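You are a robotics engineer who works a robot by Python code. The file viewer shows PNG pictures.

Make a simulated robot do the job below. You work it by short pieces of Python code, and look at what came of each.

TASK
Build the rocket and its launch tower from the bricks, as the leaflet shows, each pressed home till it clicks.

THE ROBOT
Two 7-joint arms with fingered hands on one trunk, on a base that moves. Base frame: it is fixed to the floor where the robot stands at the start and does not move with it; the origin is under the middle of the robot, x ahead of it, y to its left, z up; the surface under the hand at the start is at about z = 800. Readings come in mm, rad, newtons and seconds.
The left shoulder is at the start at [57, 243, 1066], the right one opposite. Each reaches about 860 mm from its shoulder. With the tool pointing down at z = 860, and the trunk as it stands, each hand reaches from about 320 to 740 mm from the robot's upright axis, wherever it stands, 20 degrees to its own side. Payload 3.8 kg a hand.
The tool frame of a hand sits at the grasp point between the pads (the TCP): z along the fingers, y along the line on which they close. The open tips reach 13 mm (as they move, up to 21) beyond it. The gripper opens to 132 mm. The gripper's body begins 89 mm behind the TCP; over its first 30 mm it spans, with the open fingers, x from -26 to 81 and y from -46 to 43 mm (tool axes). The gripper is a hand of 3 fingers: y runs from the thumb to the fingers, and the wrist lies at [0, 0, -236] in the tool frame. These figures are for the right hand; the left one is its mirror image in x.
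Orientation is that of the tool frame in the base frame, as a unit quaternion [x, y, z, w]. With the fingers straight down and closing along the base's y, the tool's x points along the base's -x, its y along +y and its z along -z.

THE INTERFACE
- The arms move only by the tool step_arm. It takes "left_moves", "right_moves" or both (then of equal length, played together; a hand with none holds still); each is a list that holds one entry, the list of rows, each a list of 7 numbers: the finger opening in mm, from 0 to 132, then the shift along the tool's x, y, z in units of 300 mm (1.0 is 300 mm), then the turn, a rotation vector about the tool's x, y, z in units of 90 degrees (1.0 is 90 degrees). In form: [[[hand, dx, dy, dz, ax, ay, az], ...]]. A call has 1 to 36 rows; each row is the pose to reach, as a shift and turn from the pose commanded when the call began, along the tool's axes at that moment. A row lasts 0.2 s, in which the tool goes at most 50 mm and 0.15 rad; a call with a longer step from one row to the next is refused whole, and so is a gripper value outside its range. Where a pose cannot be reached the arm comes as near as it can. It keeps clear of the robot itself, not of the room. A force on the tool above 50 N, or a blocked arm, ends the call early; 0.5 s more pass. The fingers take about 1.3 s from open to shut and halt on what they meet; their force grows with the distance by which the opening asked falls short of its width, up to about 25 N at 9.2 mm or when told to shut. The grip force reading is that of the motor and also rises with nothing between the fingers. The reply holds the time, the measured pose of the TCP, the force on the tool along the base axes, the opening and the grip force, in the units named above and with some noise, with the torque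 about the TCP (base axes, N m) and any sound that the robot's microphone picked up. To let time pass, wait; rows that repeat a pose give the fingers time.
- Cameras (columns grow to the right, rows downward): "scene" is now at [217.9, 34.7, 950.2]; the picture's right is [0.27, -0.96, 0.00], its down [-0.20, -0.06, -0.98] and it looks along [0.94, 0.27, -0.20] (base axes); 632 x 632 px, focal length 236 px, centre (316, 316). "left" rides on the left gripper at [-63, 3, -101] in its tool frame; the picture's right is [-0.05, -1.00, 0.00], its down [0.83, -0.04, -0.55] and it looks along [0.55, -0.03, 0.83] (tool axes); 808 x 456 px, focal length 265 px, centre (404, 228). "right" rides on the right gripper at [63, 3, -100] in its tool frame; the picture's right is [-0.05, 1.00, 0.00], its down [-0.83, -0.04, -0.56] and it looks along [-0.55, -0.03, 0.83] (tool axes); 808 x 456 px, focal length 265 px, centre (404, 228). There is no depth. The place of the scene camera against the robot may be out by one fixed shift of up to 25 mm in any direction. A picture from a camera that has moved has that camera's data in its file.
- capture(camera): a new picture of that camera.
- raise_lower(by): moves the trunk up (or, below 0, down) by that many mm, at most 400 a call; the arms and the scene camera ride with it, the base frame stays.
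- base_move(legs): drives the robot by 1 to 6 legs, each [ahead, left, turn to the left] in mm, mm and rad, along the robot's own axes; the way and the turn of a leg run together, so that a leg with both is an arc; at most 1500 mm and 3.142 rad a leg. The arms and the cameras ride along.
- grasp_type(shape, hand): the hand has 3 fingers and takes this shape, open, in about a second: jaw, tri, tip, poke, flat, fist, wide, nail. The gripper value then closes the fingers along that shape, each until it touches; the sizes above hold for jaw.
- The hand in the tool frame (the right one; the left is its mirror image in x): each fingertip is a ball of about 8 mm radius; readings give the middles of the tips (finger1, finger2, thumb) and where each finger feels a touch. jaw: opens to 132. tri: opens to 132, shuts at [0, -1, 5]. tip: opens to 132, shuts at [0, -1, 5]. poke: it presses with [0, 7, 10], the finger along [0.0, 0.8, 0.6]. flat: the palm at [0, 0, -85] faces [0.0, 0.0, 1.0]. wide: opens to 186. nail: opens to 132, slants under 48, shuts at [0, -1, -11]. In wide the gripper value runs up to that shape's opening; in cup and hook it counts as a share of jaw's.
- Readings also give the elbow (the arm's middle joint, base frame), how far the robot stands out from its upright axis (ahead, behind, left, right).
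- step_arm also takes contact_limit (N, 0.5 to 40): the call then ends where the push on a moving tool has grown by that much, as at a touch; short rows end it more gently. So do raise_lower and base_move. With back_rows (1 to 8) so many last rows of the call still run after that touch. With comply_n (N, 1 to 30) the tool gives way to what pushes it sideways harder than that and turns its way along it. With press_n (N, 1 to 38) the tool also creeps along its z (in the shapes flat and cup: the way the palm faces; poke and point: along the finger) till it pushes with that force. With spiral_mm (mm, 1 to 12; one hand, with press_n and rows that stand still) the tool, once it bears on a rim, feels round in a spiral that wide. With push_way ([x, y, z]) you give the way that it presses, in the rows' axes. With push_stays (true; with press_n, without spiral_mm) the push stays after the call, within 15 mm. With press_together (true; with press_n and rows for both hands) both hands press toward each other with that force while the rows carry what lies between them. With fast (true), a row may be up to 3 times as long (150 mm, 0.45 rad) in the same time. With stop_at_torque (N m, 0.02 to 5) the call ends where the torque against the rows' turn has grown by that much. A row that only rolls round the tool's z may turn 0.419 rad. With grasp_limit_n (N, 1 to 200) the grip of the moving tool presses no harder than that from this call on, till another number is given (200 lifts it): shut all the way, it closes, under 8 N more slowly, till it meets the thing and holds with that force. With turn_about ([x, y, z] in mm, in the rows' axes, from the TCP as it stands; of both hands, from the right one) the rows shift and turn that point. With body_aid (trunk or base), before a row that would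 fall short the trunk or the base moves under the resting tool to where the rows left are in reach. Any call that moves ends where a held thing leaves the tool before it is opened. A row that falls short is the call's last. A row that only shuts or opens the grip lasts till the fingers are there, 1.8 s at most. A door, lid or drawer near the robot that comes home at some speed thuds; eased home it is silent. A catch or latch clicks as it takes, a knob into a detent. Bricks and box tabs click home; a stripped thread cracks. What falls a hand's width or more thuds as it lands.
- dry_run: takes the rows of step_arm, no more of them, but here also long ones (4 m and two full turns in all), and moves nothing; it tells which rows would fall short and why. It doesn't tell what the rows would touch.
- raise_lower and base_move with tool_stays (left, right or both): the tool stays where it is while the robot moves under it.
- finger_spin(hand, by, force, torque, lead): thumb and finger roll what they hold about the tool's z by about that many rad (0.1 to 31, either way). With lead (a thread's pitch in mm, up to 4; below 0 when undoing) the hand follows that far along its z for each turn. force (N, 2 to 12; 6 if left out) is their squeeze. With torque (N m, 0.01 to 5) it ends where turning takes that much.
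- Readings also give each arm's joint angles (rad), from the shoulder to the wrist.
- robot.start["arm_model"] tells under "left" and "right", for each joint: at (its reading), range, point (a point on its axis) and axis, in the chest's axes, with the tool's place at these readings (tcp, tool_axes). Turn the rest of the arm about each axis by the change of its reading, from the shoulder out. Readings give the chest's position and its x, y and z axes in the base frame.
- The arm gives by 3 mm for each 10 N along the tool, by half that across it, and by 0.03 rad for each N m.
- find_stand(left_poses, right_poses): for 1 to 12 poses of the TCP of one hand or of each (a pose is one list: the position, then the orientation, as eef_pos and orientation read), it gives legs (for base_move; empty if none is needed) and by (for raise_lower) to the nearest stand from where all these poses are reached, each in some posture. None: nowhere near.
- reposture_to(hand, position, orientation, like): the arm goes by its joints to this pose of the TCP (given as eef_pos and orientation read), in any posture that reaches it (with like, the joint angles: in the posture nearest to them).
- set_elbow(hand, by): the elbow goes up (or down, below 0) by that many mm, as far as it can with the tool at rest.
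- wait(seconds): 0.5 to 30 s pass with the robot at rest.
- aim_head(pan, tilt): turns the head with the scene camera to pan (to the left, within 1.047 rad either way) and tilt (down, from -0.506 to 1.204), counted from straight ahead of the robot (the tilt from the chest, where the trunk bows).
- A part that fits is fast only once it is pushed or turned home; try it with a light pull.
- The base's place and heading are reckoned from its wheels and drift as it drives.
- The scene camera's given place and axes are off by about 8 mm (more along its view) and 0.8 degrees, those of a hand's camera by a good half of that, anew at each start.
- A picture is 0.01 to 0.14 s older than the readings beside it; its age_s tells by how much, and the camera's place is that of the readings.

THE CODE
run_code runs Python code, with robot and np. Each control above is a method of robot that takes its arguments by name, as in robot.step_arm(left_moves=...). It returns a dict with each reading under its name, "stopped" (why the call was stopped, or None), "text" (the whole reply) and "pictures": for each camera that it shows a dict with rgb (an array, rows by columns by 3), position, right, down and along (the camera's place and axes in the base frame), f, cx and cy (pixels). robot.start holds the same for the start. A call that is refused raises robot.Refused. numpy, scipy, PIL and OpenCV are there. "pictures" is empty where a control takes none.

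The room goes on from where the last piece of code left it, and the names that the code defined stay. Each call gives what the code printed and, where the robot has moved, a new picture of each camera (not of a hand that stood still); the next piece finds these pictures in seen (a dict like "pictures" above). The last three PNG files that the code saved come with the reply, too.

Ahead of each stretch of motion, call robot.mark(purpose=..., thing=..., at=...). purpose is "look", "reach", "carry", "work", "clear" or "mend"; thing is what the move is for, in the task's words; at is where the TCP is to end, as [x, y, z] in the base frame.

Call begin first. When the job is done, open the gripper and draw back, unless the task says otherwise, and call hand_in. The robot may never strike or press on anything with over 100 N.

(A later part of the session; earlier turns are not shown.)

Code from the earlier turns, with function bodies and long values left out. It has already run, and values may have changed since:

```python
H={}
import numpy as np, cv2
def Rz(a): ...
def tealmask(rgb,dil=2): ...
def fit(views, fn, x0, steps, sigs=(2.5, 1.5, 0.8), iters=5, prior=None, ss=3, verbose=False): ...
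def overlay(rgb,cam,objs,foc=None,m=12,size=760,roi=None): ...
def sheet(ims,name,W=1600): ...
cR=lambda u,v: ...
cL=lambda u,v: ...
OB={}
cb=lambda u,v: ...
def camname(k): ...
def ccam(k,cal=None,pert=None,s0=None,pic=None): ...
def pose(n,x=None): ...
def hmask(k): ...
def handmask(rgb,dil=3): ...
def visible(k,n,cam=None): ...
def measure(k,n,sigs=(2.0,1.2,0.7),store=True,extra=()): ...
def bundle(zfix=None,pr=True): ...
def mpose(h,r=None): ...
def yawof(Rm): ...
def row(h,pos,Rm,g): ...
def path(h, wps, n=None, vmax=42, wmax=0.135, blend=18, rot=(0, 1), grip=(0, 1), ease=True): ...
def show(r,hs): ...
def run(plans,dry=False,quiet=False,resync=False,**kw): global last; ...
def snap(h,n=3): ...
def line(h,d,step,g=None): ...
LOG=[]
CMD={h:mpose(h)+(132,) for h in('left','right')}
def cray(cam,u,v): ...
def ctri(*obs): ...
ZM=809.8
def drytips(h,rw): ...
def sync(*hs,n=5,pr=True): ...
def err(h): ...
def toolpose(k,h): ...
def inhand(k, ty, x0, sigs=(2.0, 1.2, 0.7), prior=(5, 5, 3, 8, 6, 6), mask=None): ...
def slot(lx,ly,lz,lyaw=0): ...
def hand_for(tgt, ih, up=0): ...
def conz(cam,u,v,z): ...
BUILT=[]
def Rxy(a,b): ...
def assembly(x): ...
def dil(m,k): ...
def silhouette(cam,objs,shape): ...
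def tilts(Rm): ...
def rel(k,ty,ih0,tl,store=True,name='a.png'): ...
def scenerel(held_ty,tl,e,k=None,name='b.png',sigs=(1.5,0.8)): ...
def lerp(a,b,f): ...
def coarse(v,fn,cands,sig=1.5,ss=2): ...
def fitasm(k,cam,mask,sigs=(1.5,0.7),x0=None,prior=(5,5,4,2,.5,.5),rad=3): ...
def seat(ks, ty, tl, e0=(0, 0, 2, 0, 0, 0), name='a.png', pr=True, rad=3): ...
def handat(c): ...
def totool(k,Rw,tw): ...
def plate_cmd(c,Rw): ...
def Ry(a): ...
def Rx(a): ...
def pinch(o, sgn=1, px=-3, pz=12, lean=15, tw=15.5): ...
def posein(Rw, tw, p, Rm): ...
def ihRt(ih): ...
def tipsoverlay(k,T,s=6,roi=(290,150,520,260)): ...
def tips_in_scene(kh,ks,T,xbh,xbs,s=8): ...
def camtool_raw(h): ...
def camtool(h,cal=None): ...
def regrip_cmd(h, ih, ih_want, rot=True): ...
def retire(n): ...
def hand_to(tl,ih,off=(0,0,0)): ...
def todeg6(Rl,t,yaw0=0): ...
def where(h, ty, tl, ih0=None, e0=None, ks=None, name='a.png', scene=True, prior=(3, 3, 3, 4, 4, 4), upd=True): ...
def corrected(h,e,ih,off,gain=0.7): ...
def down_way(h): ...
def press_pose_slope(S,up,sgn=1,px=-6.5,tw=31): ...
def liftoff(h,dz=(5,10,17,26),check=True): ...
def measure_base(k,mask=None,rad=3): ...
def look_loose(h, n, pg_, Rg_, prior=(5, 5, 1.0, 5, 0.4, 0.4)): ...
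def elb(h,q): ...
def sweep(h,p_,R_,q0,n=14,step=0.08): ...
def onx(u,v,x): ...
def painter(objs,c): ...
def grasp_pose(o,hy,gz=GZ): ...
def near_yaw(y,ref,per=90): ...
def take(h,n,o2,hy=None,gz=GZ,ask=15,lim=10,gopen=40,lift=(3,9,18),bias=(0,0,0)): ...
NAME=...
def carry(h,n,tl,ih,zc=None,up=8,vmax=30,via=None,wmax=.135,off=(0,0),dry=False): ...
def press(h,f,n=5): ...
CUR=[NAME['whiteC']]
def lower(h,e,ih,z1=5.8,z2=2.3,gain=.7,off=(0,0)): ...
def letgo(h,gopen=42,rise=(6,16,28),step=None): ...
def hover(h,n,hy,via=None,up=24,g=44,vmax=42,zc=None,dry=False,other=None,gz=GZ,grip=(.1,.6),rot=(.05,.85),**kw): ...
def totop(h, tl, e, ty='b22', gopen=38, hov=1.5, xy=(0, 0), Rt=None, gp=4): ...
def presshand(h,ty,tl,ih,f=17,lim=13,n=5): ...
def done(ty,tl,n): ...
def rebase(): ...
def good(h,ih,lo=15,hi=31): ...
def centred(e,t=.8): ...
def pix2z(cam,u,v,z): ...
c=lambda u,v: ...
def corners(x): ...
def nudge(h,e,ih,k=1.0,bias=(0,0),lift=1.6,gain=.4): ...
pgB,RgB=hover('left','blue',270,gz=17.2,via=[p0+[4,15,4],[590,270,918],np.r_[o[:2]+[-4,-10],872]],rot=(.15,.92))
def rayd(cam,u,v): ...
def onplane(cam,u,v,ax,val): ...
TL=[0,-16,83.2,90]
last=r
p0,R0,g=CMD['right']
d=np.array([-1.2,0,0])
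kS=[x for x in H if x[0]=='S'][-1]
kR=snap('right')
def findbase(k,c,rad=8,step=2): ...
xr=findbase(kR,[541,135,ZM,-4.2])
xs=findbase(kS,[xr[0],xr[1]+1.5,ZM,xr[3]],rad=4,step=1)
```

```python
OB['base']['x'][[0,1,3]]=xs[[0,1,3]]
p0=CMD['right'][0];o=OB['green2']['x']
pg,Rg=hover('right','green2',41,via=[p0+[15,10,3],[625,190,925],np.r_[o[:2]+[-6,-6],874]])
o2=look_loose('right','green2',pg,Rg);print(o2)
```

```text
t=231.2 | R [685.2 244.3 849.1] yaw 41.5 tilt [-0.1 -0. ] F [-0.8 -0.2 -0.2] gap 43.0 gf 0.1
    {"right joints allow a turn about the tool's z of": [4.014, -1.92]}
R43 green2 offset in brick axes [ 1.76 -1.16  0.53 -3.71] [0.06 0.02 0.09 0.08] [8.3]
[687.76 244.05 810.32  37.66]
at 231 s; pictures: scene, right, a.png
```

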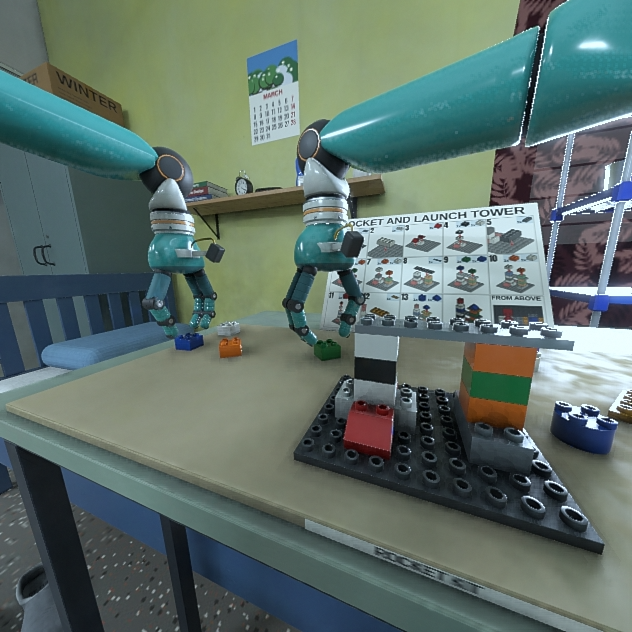

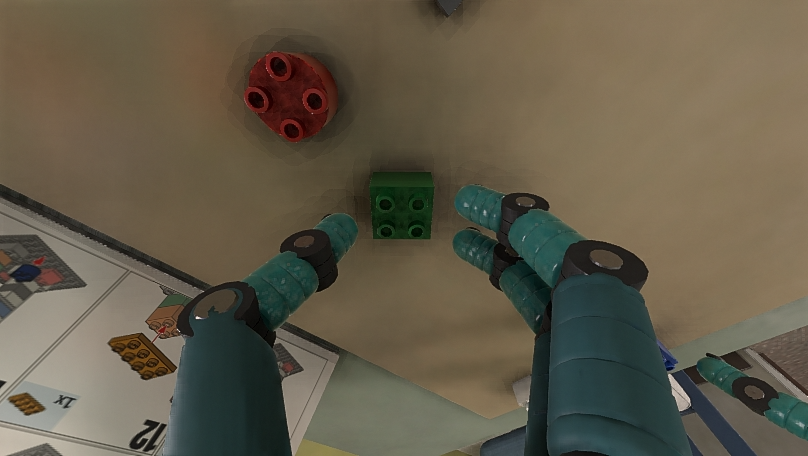

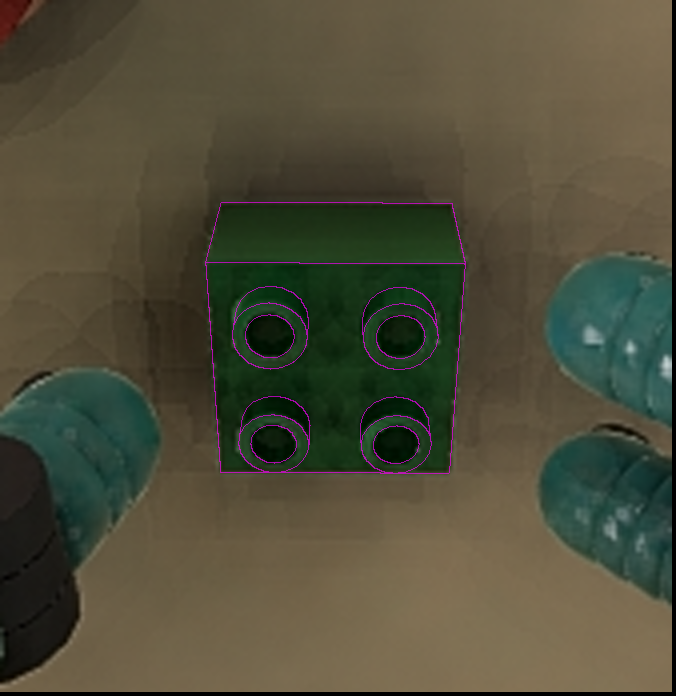

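```python
IH=take('right','green2',o2,gz=17)
if good('right',IH):
    TL=[0,-48,89.6,90]
    r=carry('right','green2',TL,IH,up=8.5,off=(0,-1.2),via=[[682,238,872],[612,162,933],[540,94,934]])
    e,IH=where('right','b22',TL,ih0=IH,prior=(1.5,1.5,1.5,3,3,3),upd=False)
```

```text
t=233.2 | R [686.9 245.8 827.2] yaw 37.9 tilt [-0.1 -0.1] F [ 0.   0.5 -0.9] gap 28.8 gf 10.2
    {'left_mean force': [-0.28, 0.05, -0.28], 'right_mean force': [-0.37, 0.44, 0.04], 'right_touch': [[12.2, 16.9, 4.5], [-11.2, 16.2, 4.9], [0.1, -15.4, 4.3]], "right joints allow a turn about the tool's z of": [4.014, -1.92]}
t=234.3 | R [687.6 243.8 843.4] yaw 37.7 tilt [-0.1 -0.1] F [-0.4  0.8 -0.1] gap 28.8 gf 10.6
    {'right_touch': [[12.0, 17.4, 5.0], [-12.2, 16.5, 4.9], [0.0, -15.7, 4.1]], "right joints allow a turn about the tool's z of": [4.014, -1.92]}
[[12.4, 22.4, 4.8], [-11.8, 21.8, 5.7], [-0.1, -21.9, 4.3]]
inhand [  0.01   0.64 -16.35   0.01  -1.13  -0.76] [0.06 0.05 0.08 0.08 0.13 0.09] [8.6]
t=236.9 | R [536.6  87.7 924.3] yaw 84.4 tilt [-1.1 -0.7] F [ 0.  -0.1  0. ] gap 29.0 gf 10.6
    {'right_touch': [[12.1, 16.3, 4.8], [-12.1, 16.4, 5.1], [0.1, -15.3, 4.3]], "right joints allow a turn about the tool's z of": [4.538, -1.571]}
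   R45 base [542.03 134.94 809.64  -6.04  -0.14  -0.2 ] [18.6]
   S61 base [540.74 137.6  809.95  -5.86   0.03   0.09] [25.1]
  start [-1.07 -0.22  8.39  0.91 -0.17  0.49] 
brick-seat [-1.12 -0.39  8.75  0.83 -0.01  0.64] +- [0.06 0.06 0.07 0.1  0.11 0.15] [17.3 47.9]
  inhand [ -0.02   0.76 -16.09   0.49  -0.61  -0.69]
at 237 s; pictures: scene, right, a.png
```

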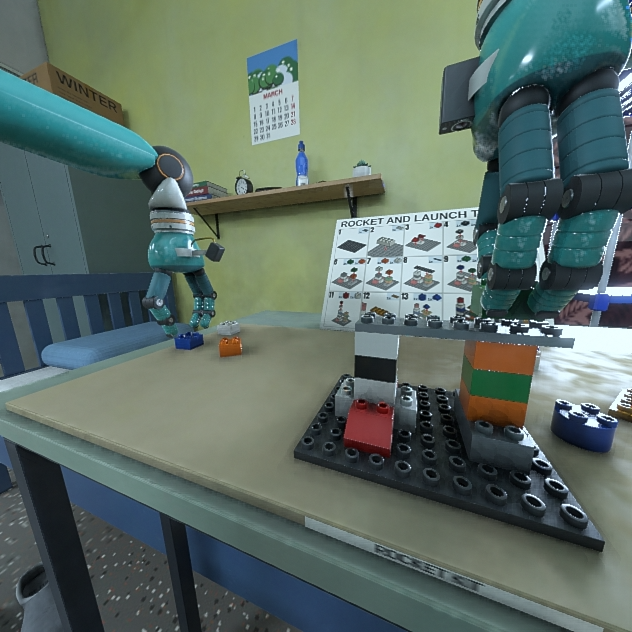

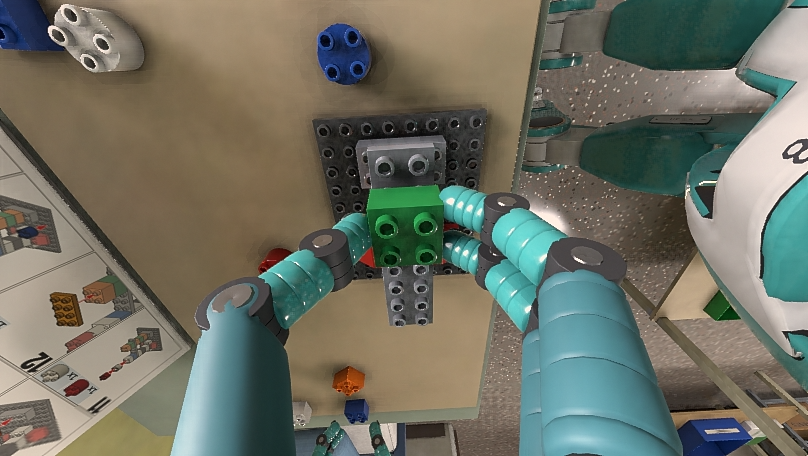

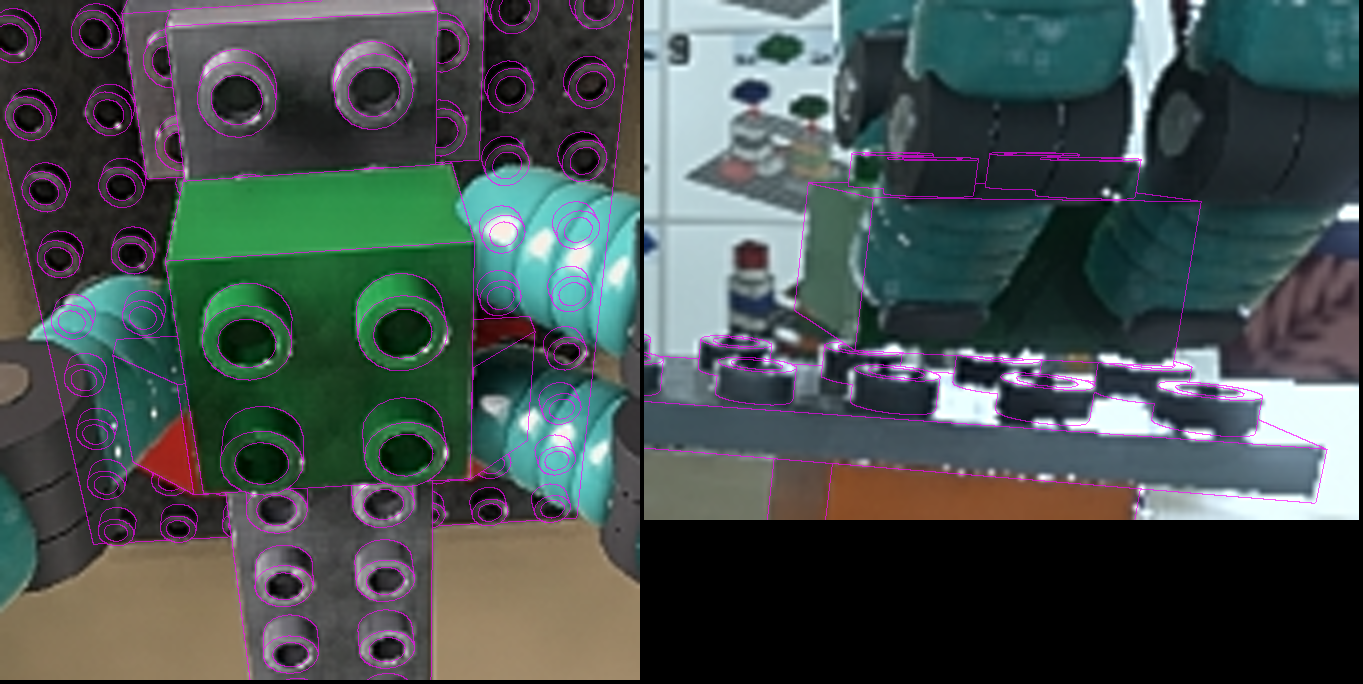

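```python
r=lower('right',e,IH,z1=6.3,z2=2.7,off=(-0.2,0),gain=.5)
e,IH=where('right','b22',TL,ih0=IH,prior=(1.5,1.5,1.5,3,3,3),upd=False)
if centred(e,.6): e,IH=presshand('right','b22',TL,IH)
```

```text
t=237.8 | R [536.4  88.2 918.9] yaw 83.3 tilt [-0.8 -0.5] F [0.7 0.3 0. ] gap 29.0 gf 10.4
    {'right_touch': [[11.6, 16.0, 5.5], [-12.4, 16.1, 4.8], [0.2, -14.8, 4.0]], "right joints allow a turn about the tool's z of": [4.887, -1.571]}
   R46 base [541.43 135.5  809.88  -6.03  -0.14  -0.17] [20.1]
   S62 base [541.04 138.46 810.01  -5.92   0.08   0.07] [24.1]
  start [-0.48  0.84  2.92  0.3   0.13  0.26] 
brick-seat [-0.41  0.57  3.25  0.2   0.04  0.1 ] +- [0.07 0.07 0.08 0.1  0.12 0.17] [17.1 46.3]
  inhand [  0.09   0.66 -16.23   0.77  -0.75  -0.59]
at 238 s; pictures: scene, right, a.png
```

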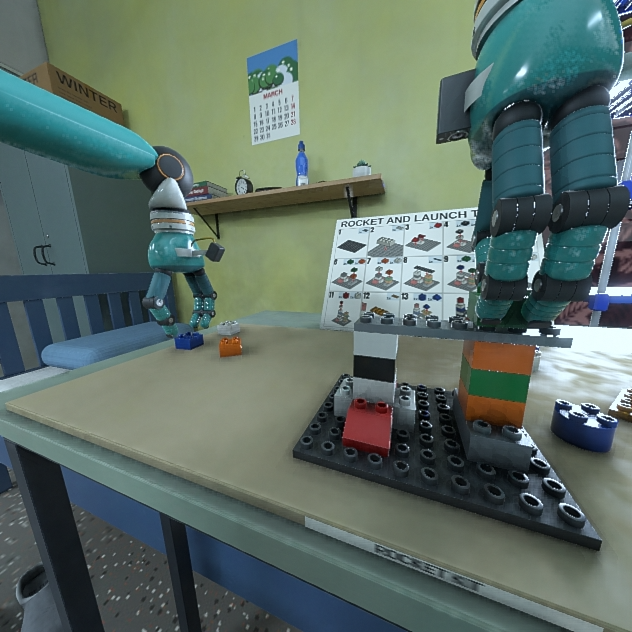

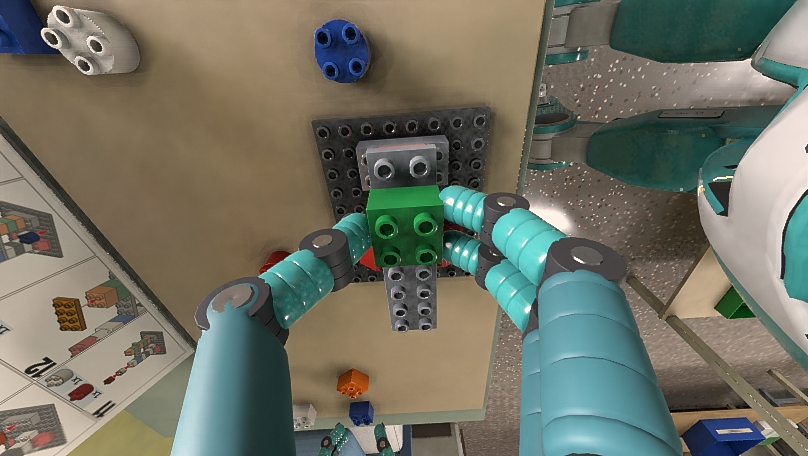

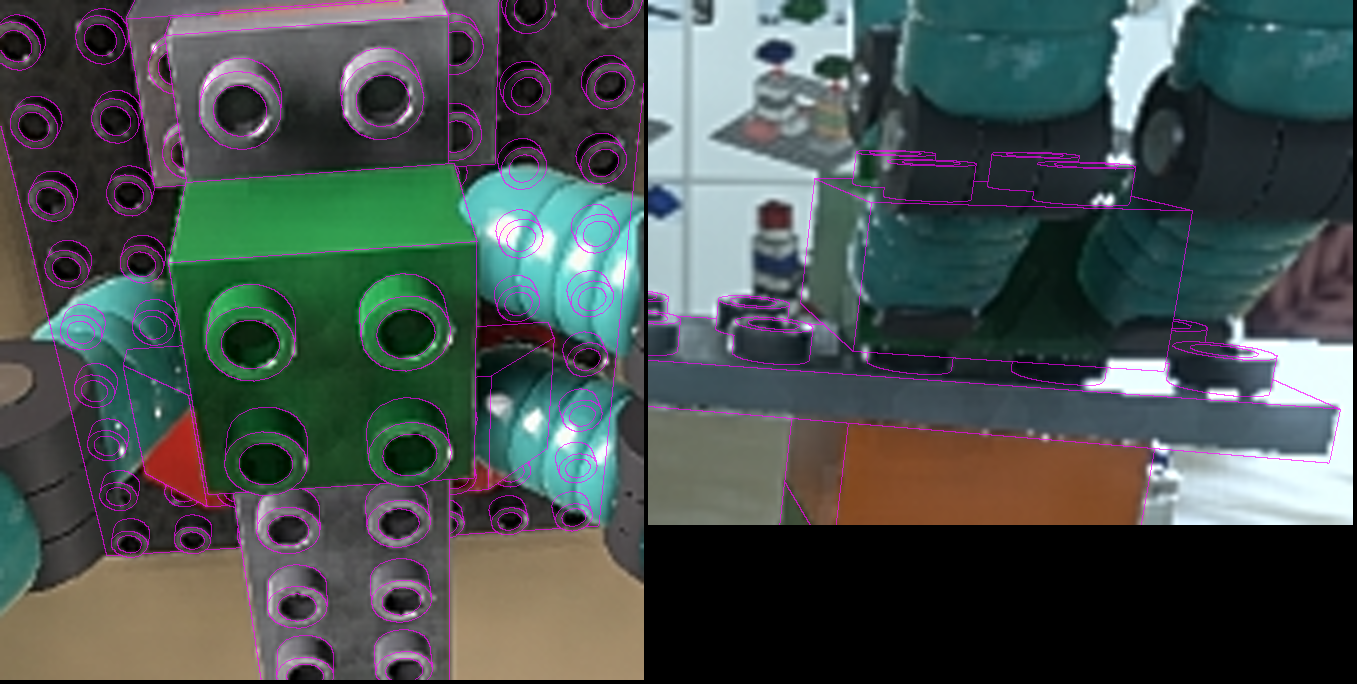

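```python
OB['base']['x'][[0,1,3]]=[541.04,138.46,-5.92]
e,IH=presshand('right','b22',TL,IH,n=6)
```

```text
t=239.3 | R [536.8  89.6 912.3] yaw 83.4 tilt [-0.6 -0.4] F [ 0.  -2.  14.7] gap 29.7 gf 12.5
    {'left_mean force': [-0.24, 0.04, 0.04], 'right_mean force': [-0.73, -1.64, 11.12], 'right_touch': [[11.1, 16.0, 3.6], [-11.9, 15.5, 5.0], [-0.2, -15.8, 3.3]], "right joints allow a turn about the tool's z of": [4.363, -1.571], 'heard': 'click'}
sync right shift [ 0.41 -0.78 -6.37] [-4.9  5.4  0.5] | meas-cmd [-0.41  0.78  6.37] [ 4.9 -5.4 -0.5]
   R47 base [542.2  136.53 809.39  -6.07  -0.24  -0.16] [19.9]
   S63 base [541.17 138.53 810.    -5.93   0.08   0.12] [23.5]
  start [-0.2   1.14 -1.38  0.38  0.98  0.13] 
brick-seat [-0.12  0.73 -0.98  0.31  0.7  -0.16] +- [0.05 0.06 0.06 0.1  0.13 0.14] [15.7 26.5]
  inhand [  0.06   0.38 -13.99   0.87  -0.77  -0.93]
at 239 s; pictures: scene, right, a.png
```

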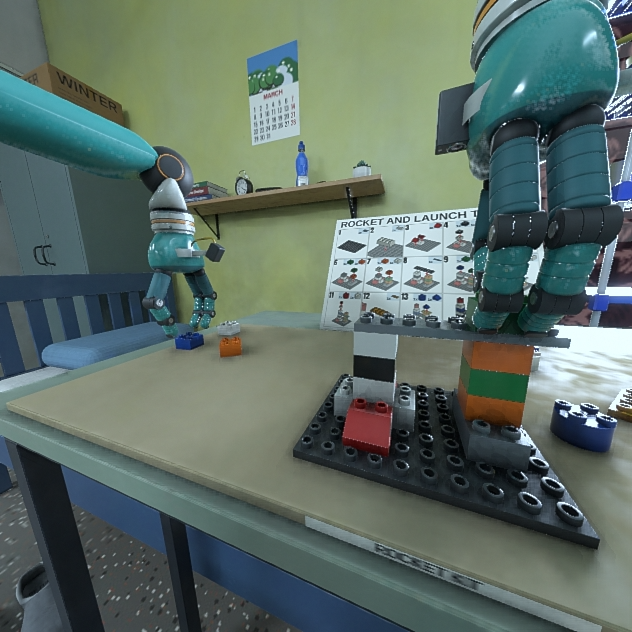

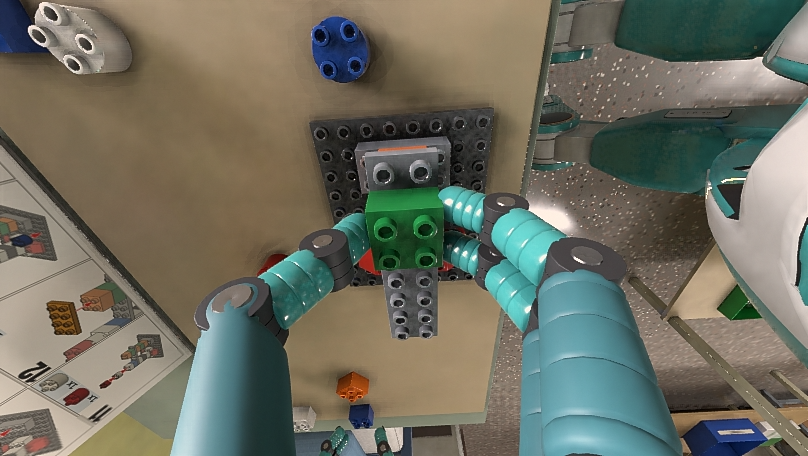

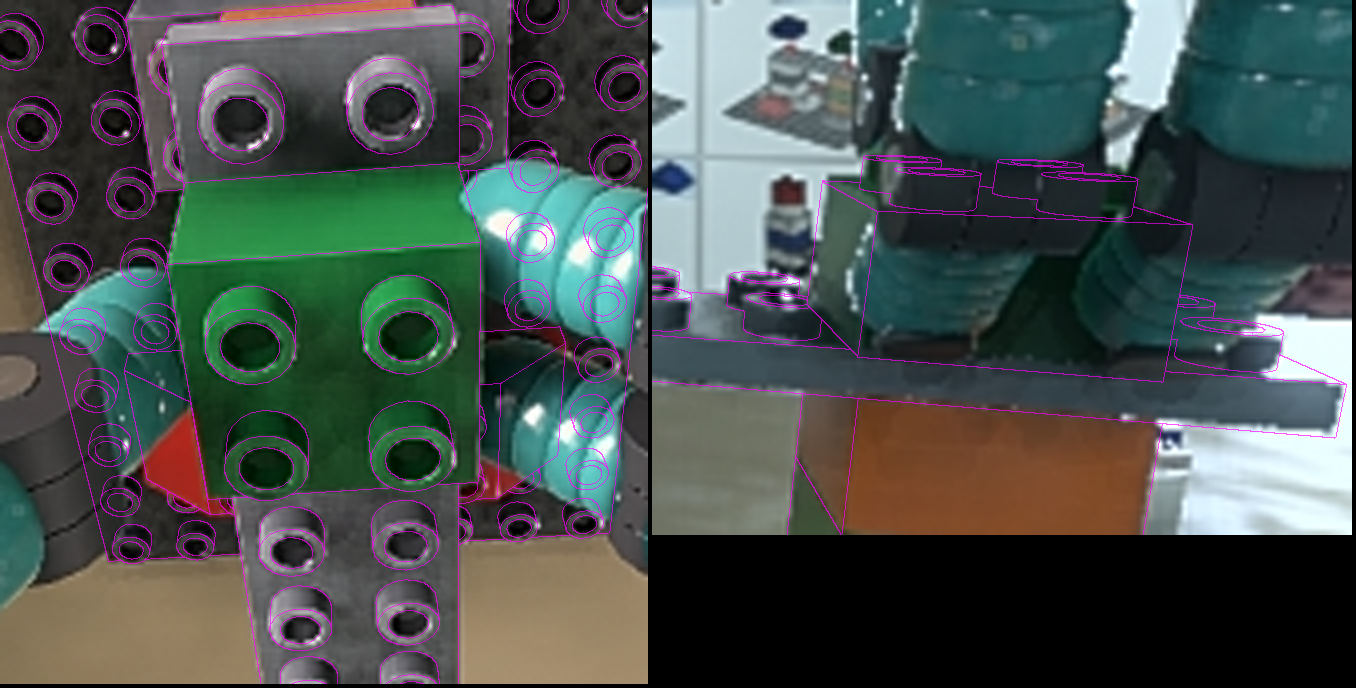

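```python
done('b22',TL,'green2')
r=letgo('right',rise=(7,19,32));rebase()
p0=CMD['right'][0];o=OB['whiteround']['x']
pgW,RgW=hover('right','whiteround',116,gz=17.3,via=[p0+[15,-8,4],[610,45,935],np.r_[o[:2]+[-8,5],874]],rot=(.2,.9))
oW=look_loose('right','whiteround',pgW,RgW);print(oW)
```

```text
t=240.6 | R [537.9  88.3 943.4] yaw 83.3 tilt [-0.8 -0.5] F [-0.1  0.  -0.2] gap 43.1 gf 0.1
    {"right joints allow a turn about the tool's z of": [4.538, -1.571]}
S64 base [541.04 138.5  810.05  -5.98   0.03   0.1 ] [26.1]
t=242.7 | R [706.2 -12.  851.5] yaw 116.0 tilt [-0.2 -0. ] F [ 0.1 -0.5 -0.8] gap 44.9 gf 0.1
    {"right joints allow a turn about the tool's z of": [5.585, -0.349]}
R48 whiteround offset in brick axes [-3.12  2.11  0.03  0.55] [0.07 0.02 0.12 0.11] [25.4]
[705.29 -17.16 809.83 116.47]
at 243 s; pictures: scene, right, a.png
```

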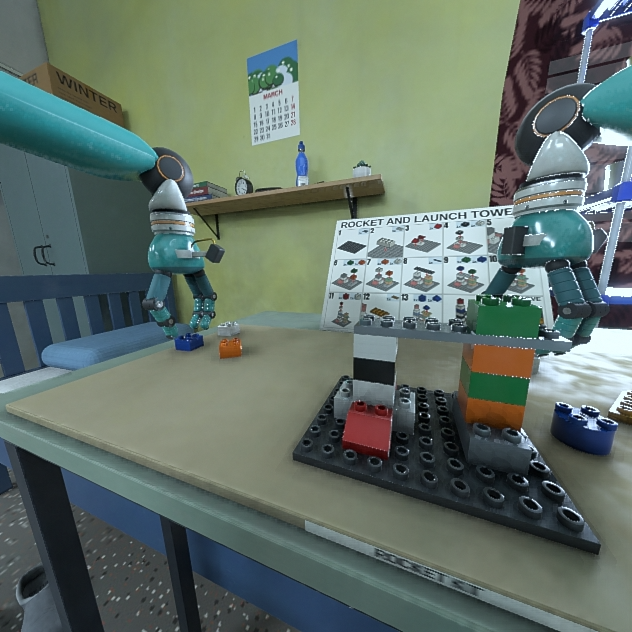

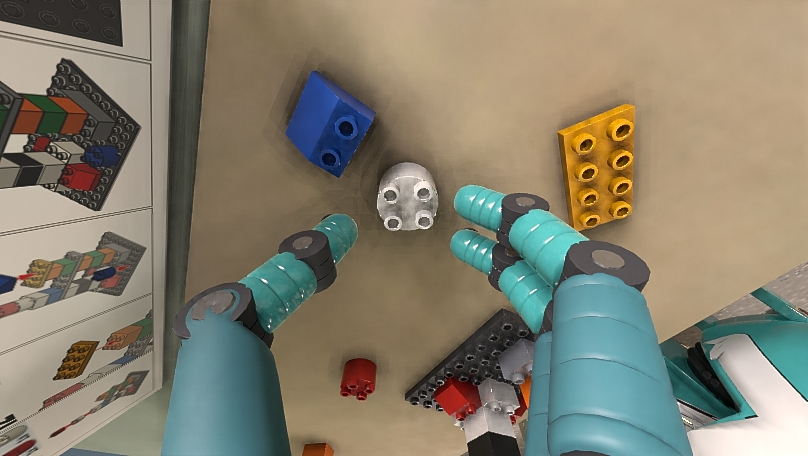

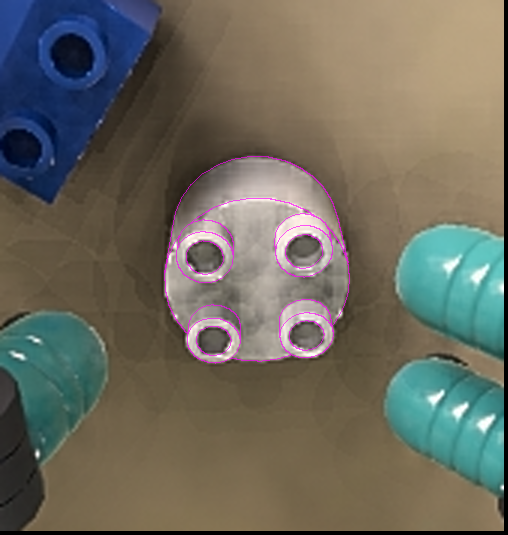

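```python
CUR[0]=NAME['blue']
oB=look_loose('left','blue',pgB,RgB);print(oB)
IH=take('left','blue',oB,gz=17.2)
if good('left',IH):
    TL=[0,32,89.6,270]
    r=carry('left','blue',TL,IH,up=7.5,off=(0.3,-0.8),via=[[671,478,868],[580,250,932],[546,176,933]])
    e,IH=where('left','b22',TL,ih0=IH,prior=(1.5,1.5,1.5,3,3,3),upd=False)
```

```text
L59 blue offset in brick axes [0.85 0.36 0.51 0.28] [0.06 0.02 0.11 0.09] [12.2]
[675.5  489.45 810.3  270.27]
t=244.8 | L [677.1 490.3 827. ] yaw -89.7 tilt [-0.1 -0.2] F [-1.1  0.5  0.8] gap 28.5 gf 9.3
    {'left_mean force': [0.03, -0.06, 0.1], 'left_touch': [[-12.1, 16.2, 4.9], [11.5, 16.0, 4.6], [0.2, -14.5, 3.5]], 'right_mean force': [0.21, -0.02, -0.07], "left joints allow a turn about the tool's z of": [3.491, -2.443]}
t=245.8 | L [676.1 489.9 847.1] yaw -89.7 tilt [ 0.1 -0.2] F [-0.4 -0.1  0.1] gap 28.5 gf 10.7
    {'left_touch': [[-11.0, 16.3, 4.5], [11.7, 16.0, 5.2], [0.1, -14.8, 4.2]], "left joints allow a turn about the tool's z of": [3.491, -2.443]}
[[-11.8, 22.4, 5.6], [11.9, 21.4, 5.4], [-0.6, -22.1, 4.7]]
inhand [ -0.09  -0.3  -18.02  -0.16  -0.02   0.58] [0.06 0.06 0.08 0.08 0.15 0.09] [11.]
t=249.0 | L [544.6 168.1 925.1] yaw -95.8 tilt [-0.2 -0.6] F [-0.4  0.1 -1. ] gap 28.7 gf 9.9
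    {'left_touch': [[-10.9, 15.7, 4.7], [11.8, 15.6, 4.6], [0.3, -15.2, 4.6]], "left joints allow a turn about the tool's z of": [4.538, -1.571]}
   L61 base [542.13 138.01 809.57  -6.    -0.1   -0.14] [13.3]
   S65 base [541.22 138.47 810.07  -6.04  -0.     0.11] [21.]
  start [ 0.08 -1.21  8.64  0.18 -0.27  0.7 ] 
brick-seat [ 0.12 -1.62  9.31  0.15 -0.45  0.69] +- [0.05 0.04 0.05 0.08 0.08 0.12] [10.2 36.9]
  inhand [  0.5   -0.3  -17.39  -0.    -0.44   0.2 ]
at 249 s; pictures: scene, left, a.png
```

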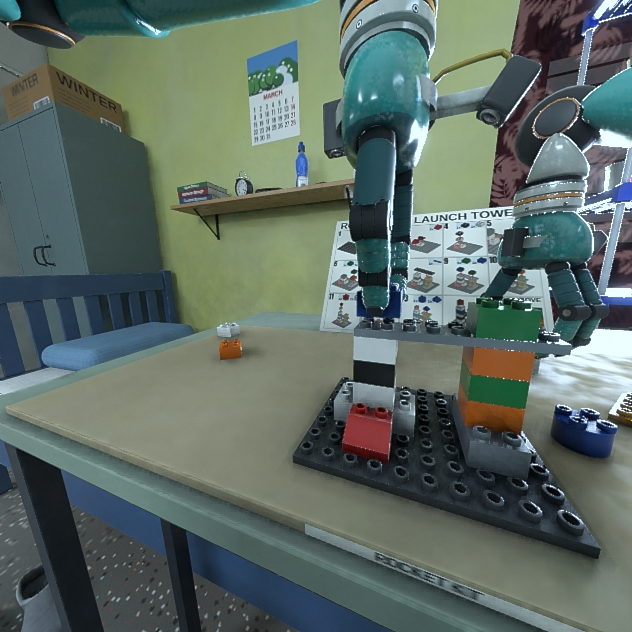

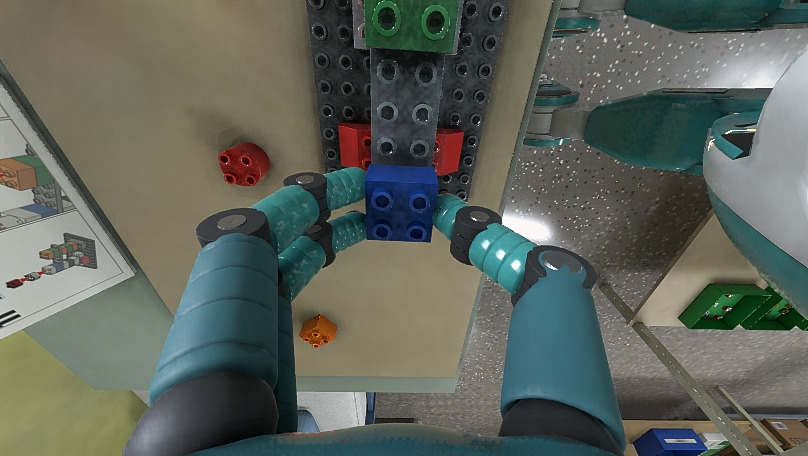

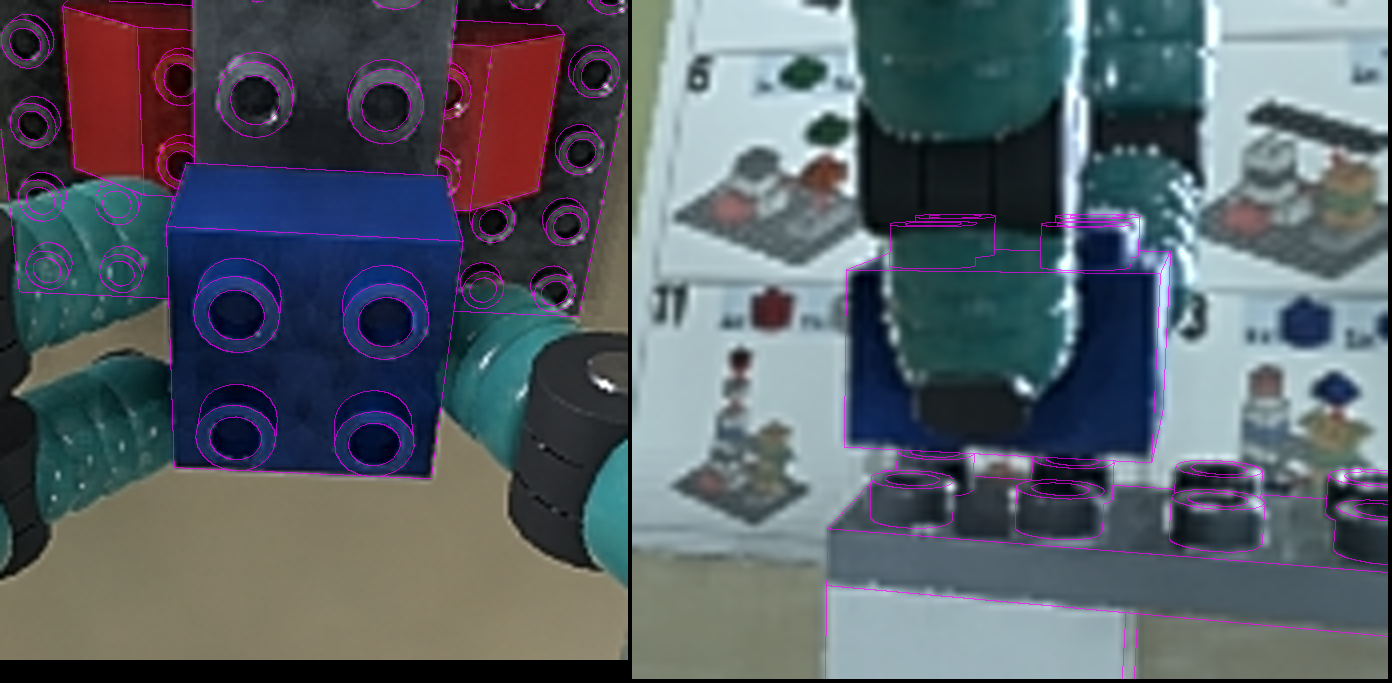

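```python
r=lower('left',e,IH,z1=6.5,z2=3.0,off=(0,-0.2),gain=.5)
e,IH=where('left','b22',TL,ih0=IH,prior=(1.5,1.5,1.5,3,3,3),upd=False)
if centred(e,.65): e,IH=presshand('left','b22',TL,IH,n=6)
```

```text
t=249.9 | L [545.8 169.9 920.6] yaw -95.8 tilt [ 0.4 -0.6] F [-0.7  1.   3.9] gap 28.7 gf 10.3
    {'left_touch': [[-12.1, 16.1, 4.7], [11.8, 16.5, 5.4], [0.2, -15.0, 4.5]], "left joints allow a turn about the tool's z of": [4.538, -1.571]}
   L62 base [542.45 138.45 809.02  -5.97  -0.02  -0.05] [14.4]
   S66 base [541.23 138.5  810.    -6.01   0.01   0.16] [21.5]
  start [0.48 1.67 3.48 0.47 0.28 0.62] 
brick-seat [0.65 1.26 4.11 0.38 0.1  0.17] +- [0.05 0.04 0.05 0.07 0.08 0.12] [11.4 31.4]
  inhand [  0.28  -0.27 -17.07   0.15  -0.47   0.63]
at 250 s; pictures: scene, left, a.png
```

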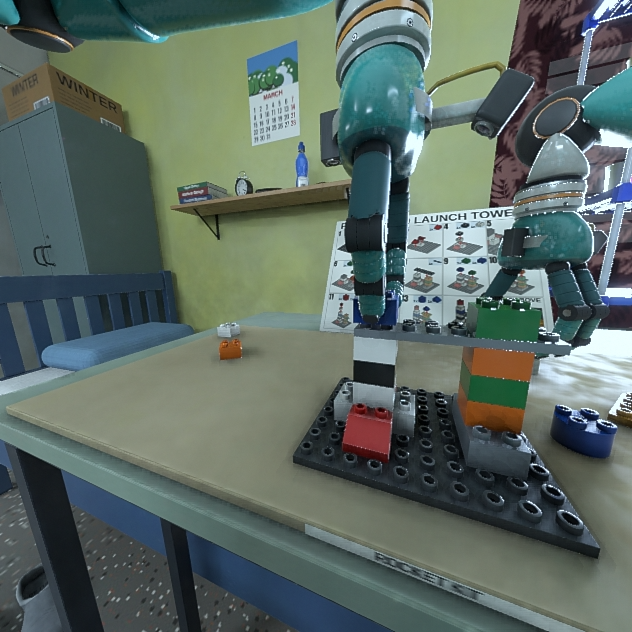

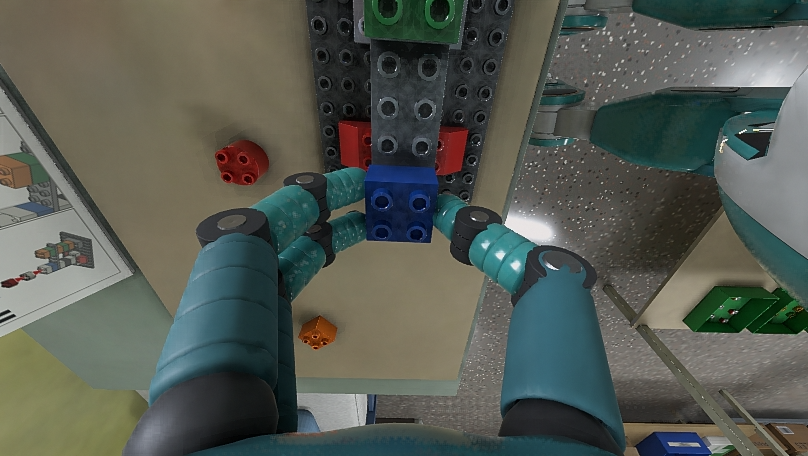

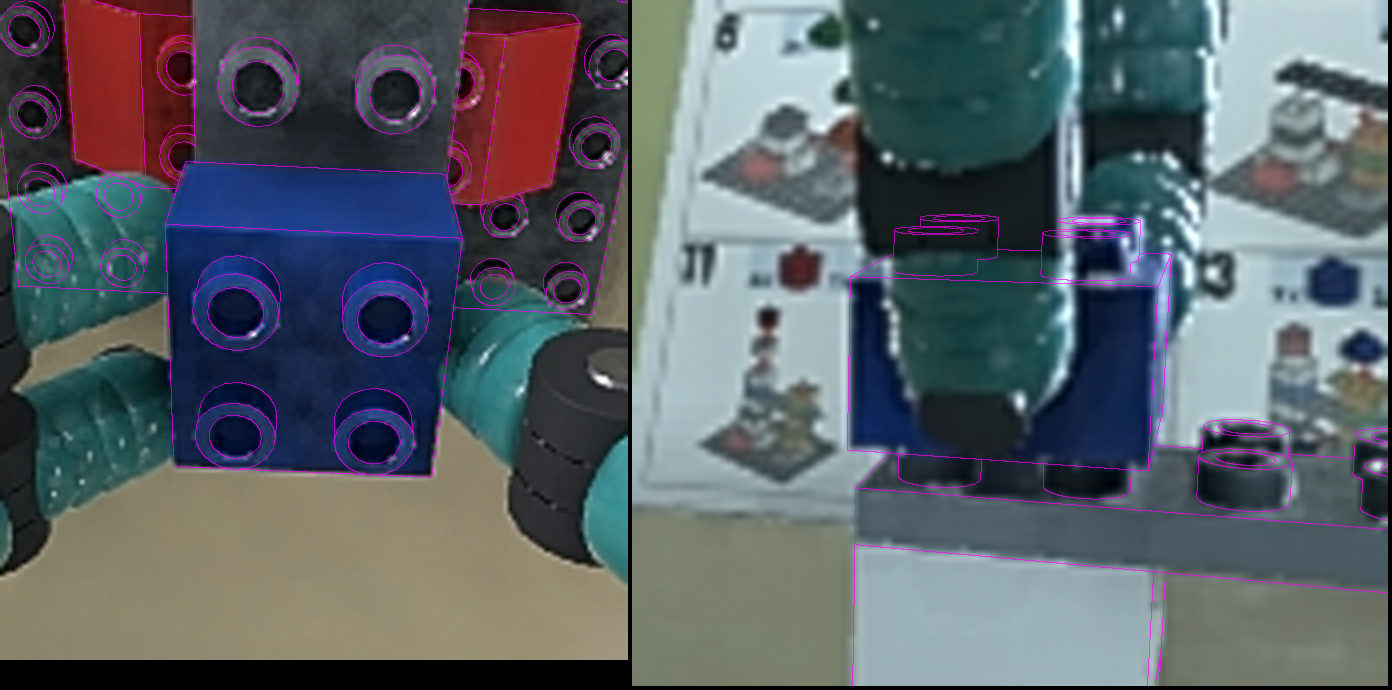

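```python
r=nudge('left',e,IH,k=0.9)
e,IH=where('left','b22',TL,ih0=IH,prior=(1.5,1.5,1.5,3,3,3),upd=False)
if centred(e,.65): e,IH=presshand('left','b22',TL,IH,n=6)
```

```text
t=250.7 | L [545.2 168.8 919.7] yaw -96.3 tilt [ 0.4 -0.7] F [ 0.  -0.4  2.5] gap 28.7 gf 9.4
    {'left_touch': [[-12.3, 15.6, 4.8], [12.2, 15.7, 4.9], [-0.1, -14.7, 3.2]], "left joints allow a turn about the tool's z of": [4.538, -1.571]}
   L63 base [541.05 138.65 809.38  -6.26  -0.02  -0.08] [13.9]
   S67 base [541.21 138.35 810.03  -6.1    0.02   0.11] [21.4]
  start [ 0.07  0.57  2.91 -0.05  0.06  0.03] 
brick-seat [ 0.06  0.28  3.44 -0.05  0.05  0.07] +- [0.05 0.04 0.05 0.08 0.08 0.13] [10.1 32.6]
  inhand [  0.37  -0.25 -17.24   0.1   -0.38   0.62]
t=252.1 | L [546.  170.4 913.2] yaw -96.2 tilt [ 0.8 -0.9] F [ 0.2  1.2 14.2] gap 28.7 gf 13.4
    {'left_mean force': [-0.09, 1.28, 10.69], 'left_touch': [[-11.8, 15.5, 4.6], [11.6, 16.2, 4.6], [-0.4, -15.4, 3.8]], 'right_mean force': [-0.29, -0.08, 0.05], "left joints allow a turn about the tool's z of": [4.538, -1.571], 'heard': 'click'}
sync left shift [-1.36 -0.42 -5.88] [ 6.7  6.  -1.9] | meas-cmd [1.36 0.42 5.88] [-6.7 -6.   1.9]
   L64 base [542.71 138.39 808.83  -6.17  -0.1   -0.15] [13.5]
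   S68 base [541.26 138.2  810.    -6.19  -0.05   0.08] [21.7]
  start [ 0.23  0.46 -0.51 -0.09  0.5  -0.49] 
brick-seat [ 0.08  0.11  0.1   0.09  0.47 -0.12] +- [0.05 0.04 0.05 0.08 0.09 0.13] [10.7 34.6]
  inhand [  0.27  -0.45 -15.06   0.25  -0.53   1.15]
at 252 s; pictures: scene, left, a.png
```

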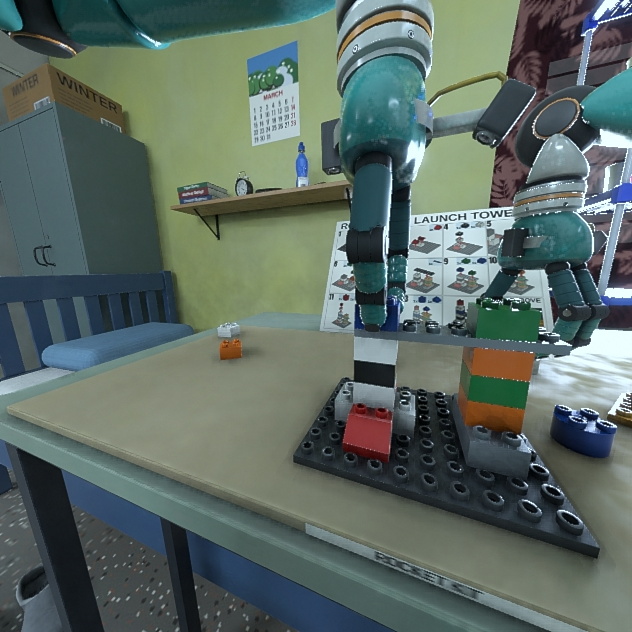

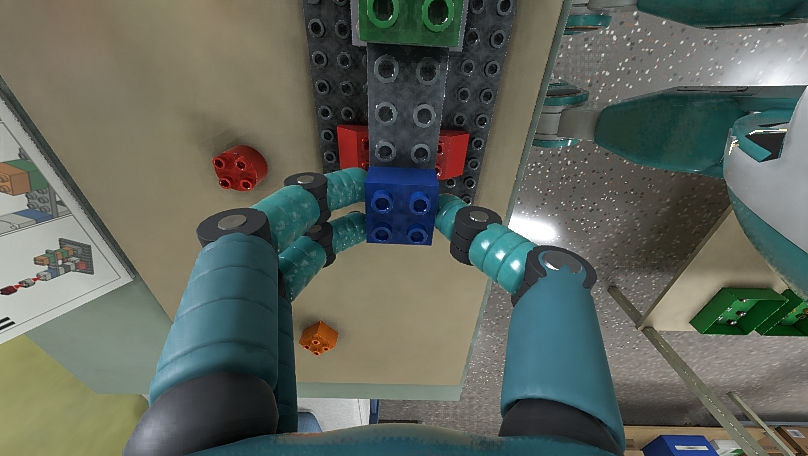

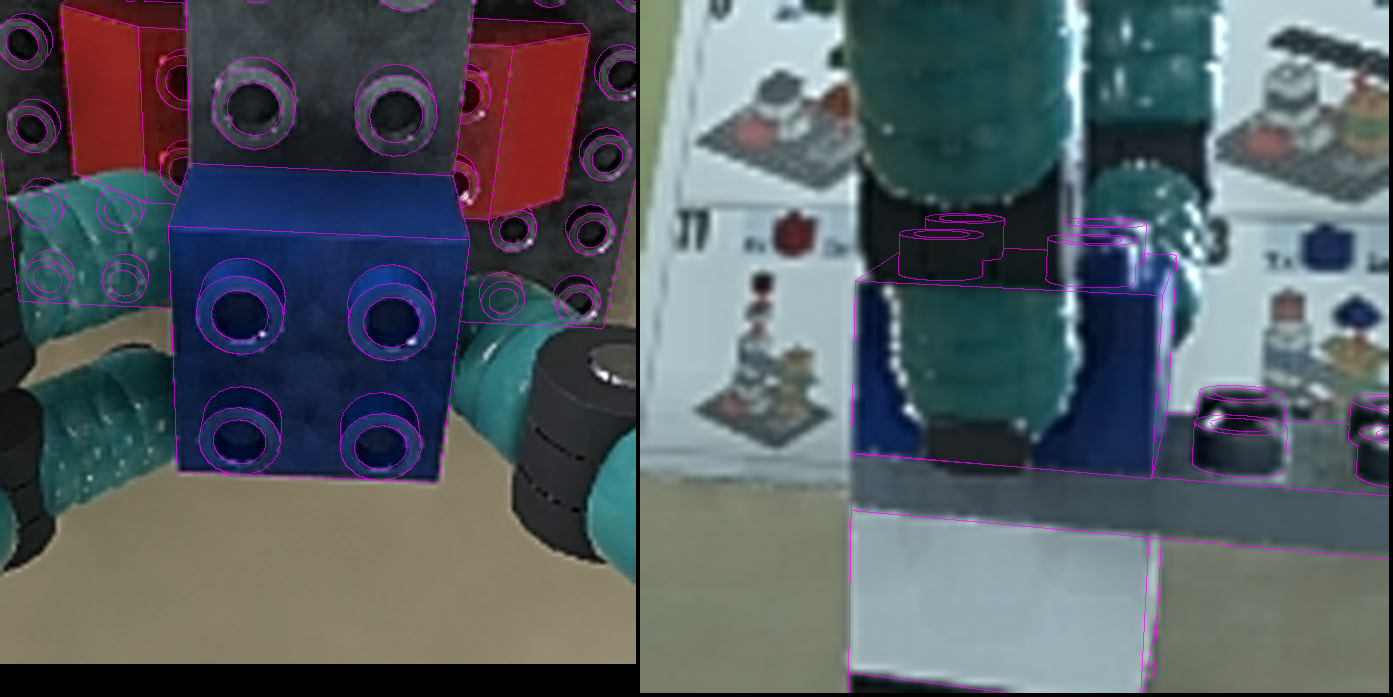

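```python
done('b22',TL,'blue')
r=letgo('left',rise=(7,19,32));rebase()
p0=CMD['left'][0];o=OB['orA']['x']
pg,Rg=hover('left','orA',213,gz=17.2,via=[p0+[4,15,4],[585,260,935],np.r_[o[:2]+[-5,-10],874]],rot=(.15,.92))
o2=look_loose('left','orA',pg,Rg);print(o2)
```

```text
t=253.7 | L [543.9 169.2 943.8] yaw -96.3 tilt [ 0.3 -0.7] F [ 0.6 -0.6  0. ] gap 42.2 gf 0.1
    {"left joints allow a turn about the tool's z of": [4.538, -1.571]}
S69 base [541.22 138.27 810.07  -6.11   0.05   0.14] [21.8]
t=256.2 | L [664.1 397.6 849.2] yaw -146.6 tilt [-0.1 -0.1] F [-0.6 -0.2 -0.5] gap 43.6 gf 0.0
    {"left joints allow a turn about the tool's z of": [2.793, -3.142]}
L65 orA offset in brick axes [-0.06 -0.03  0.36 -0.65] [0.07 0.02 0.14 0.11] [14.6]
[663.52 398.66 810.15 212.57]
at 256 s; pictures: scene, left, a.png
```

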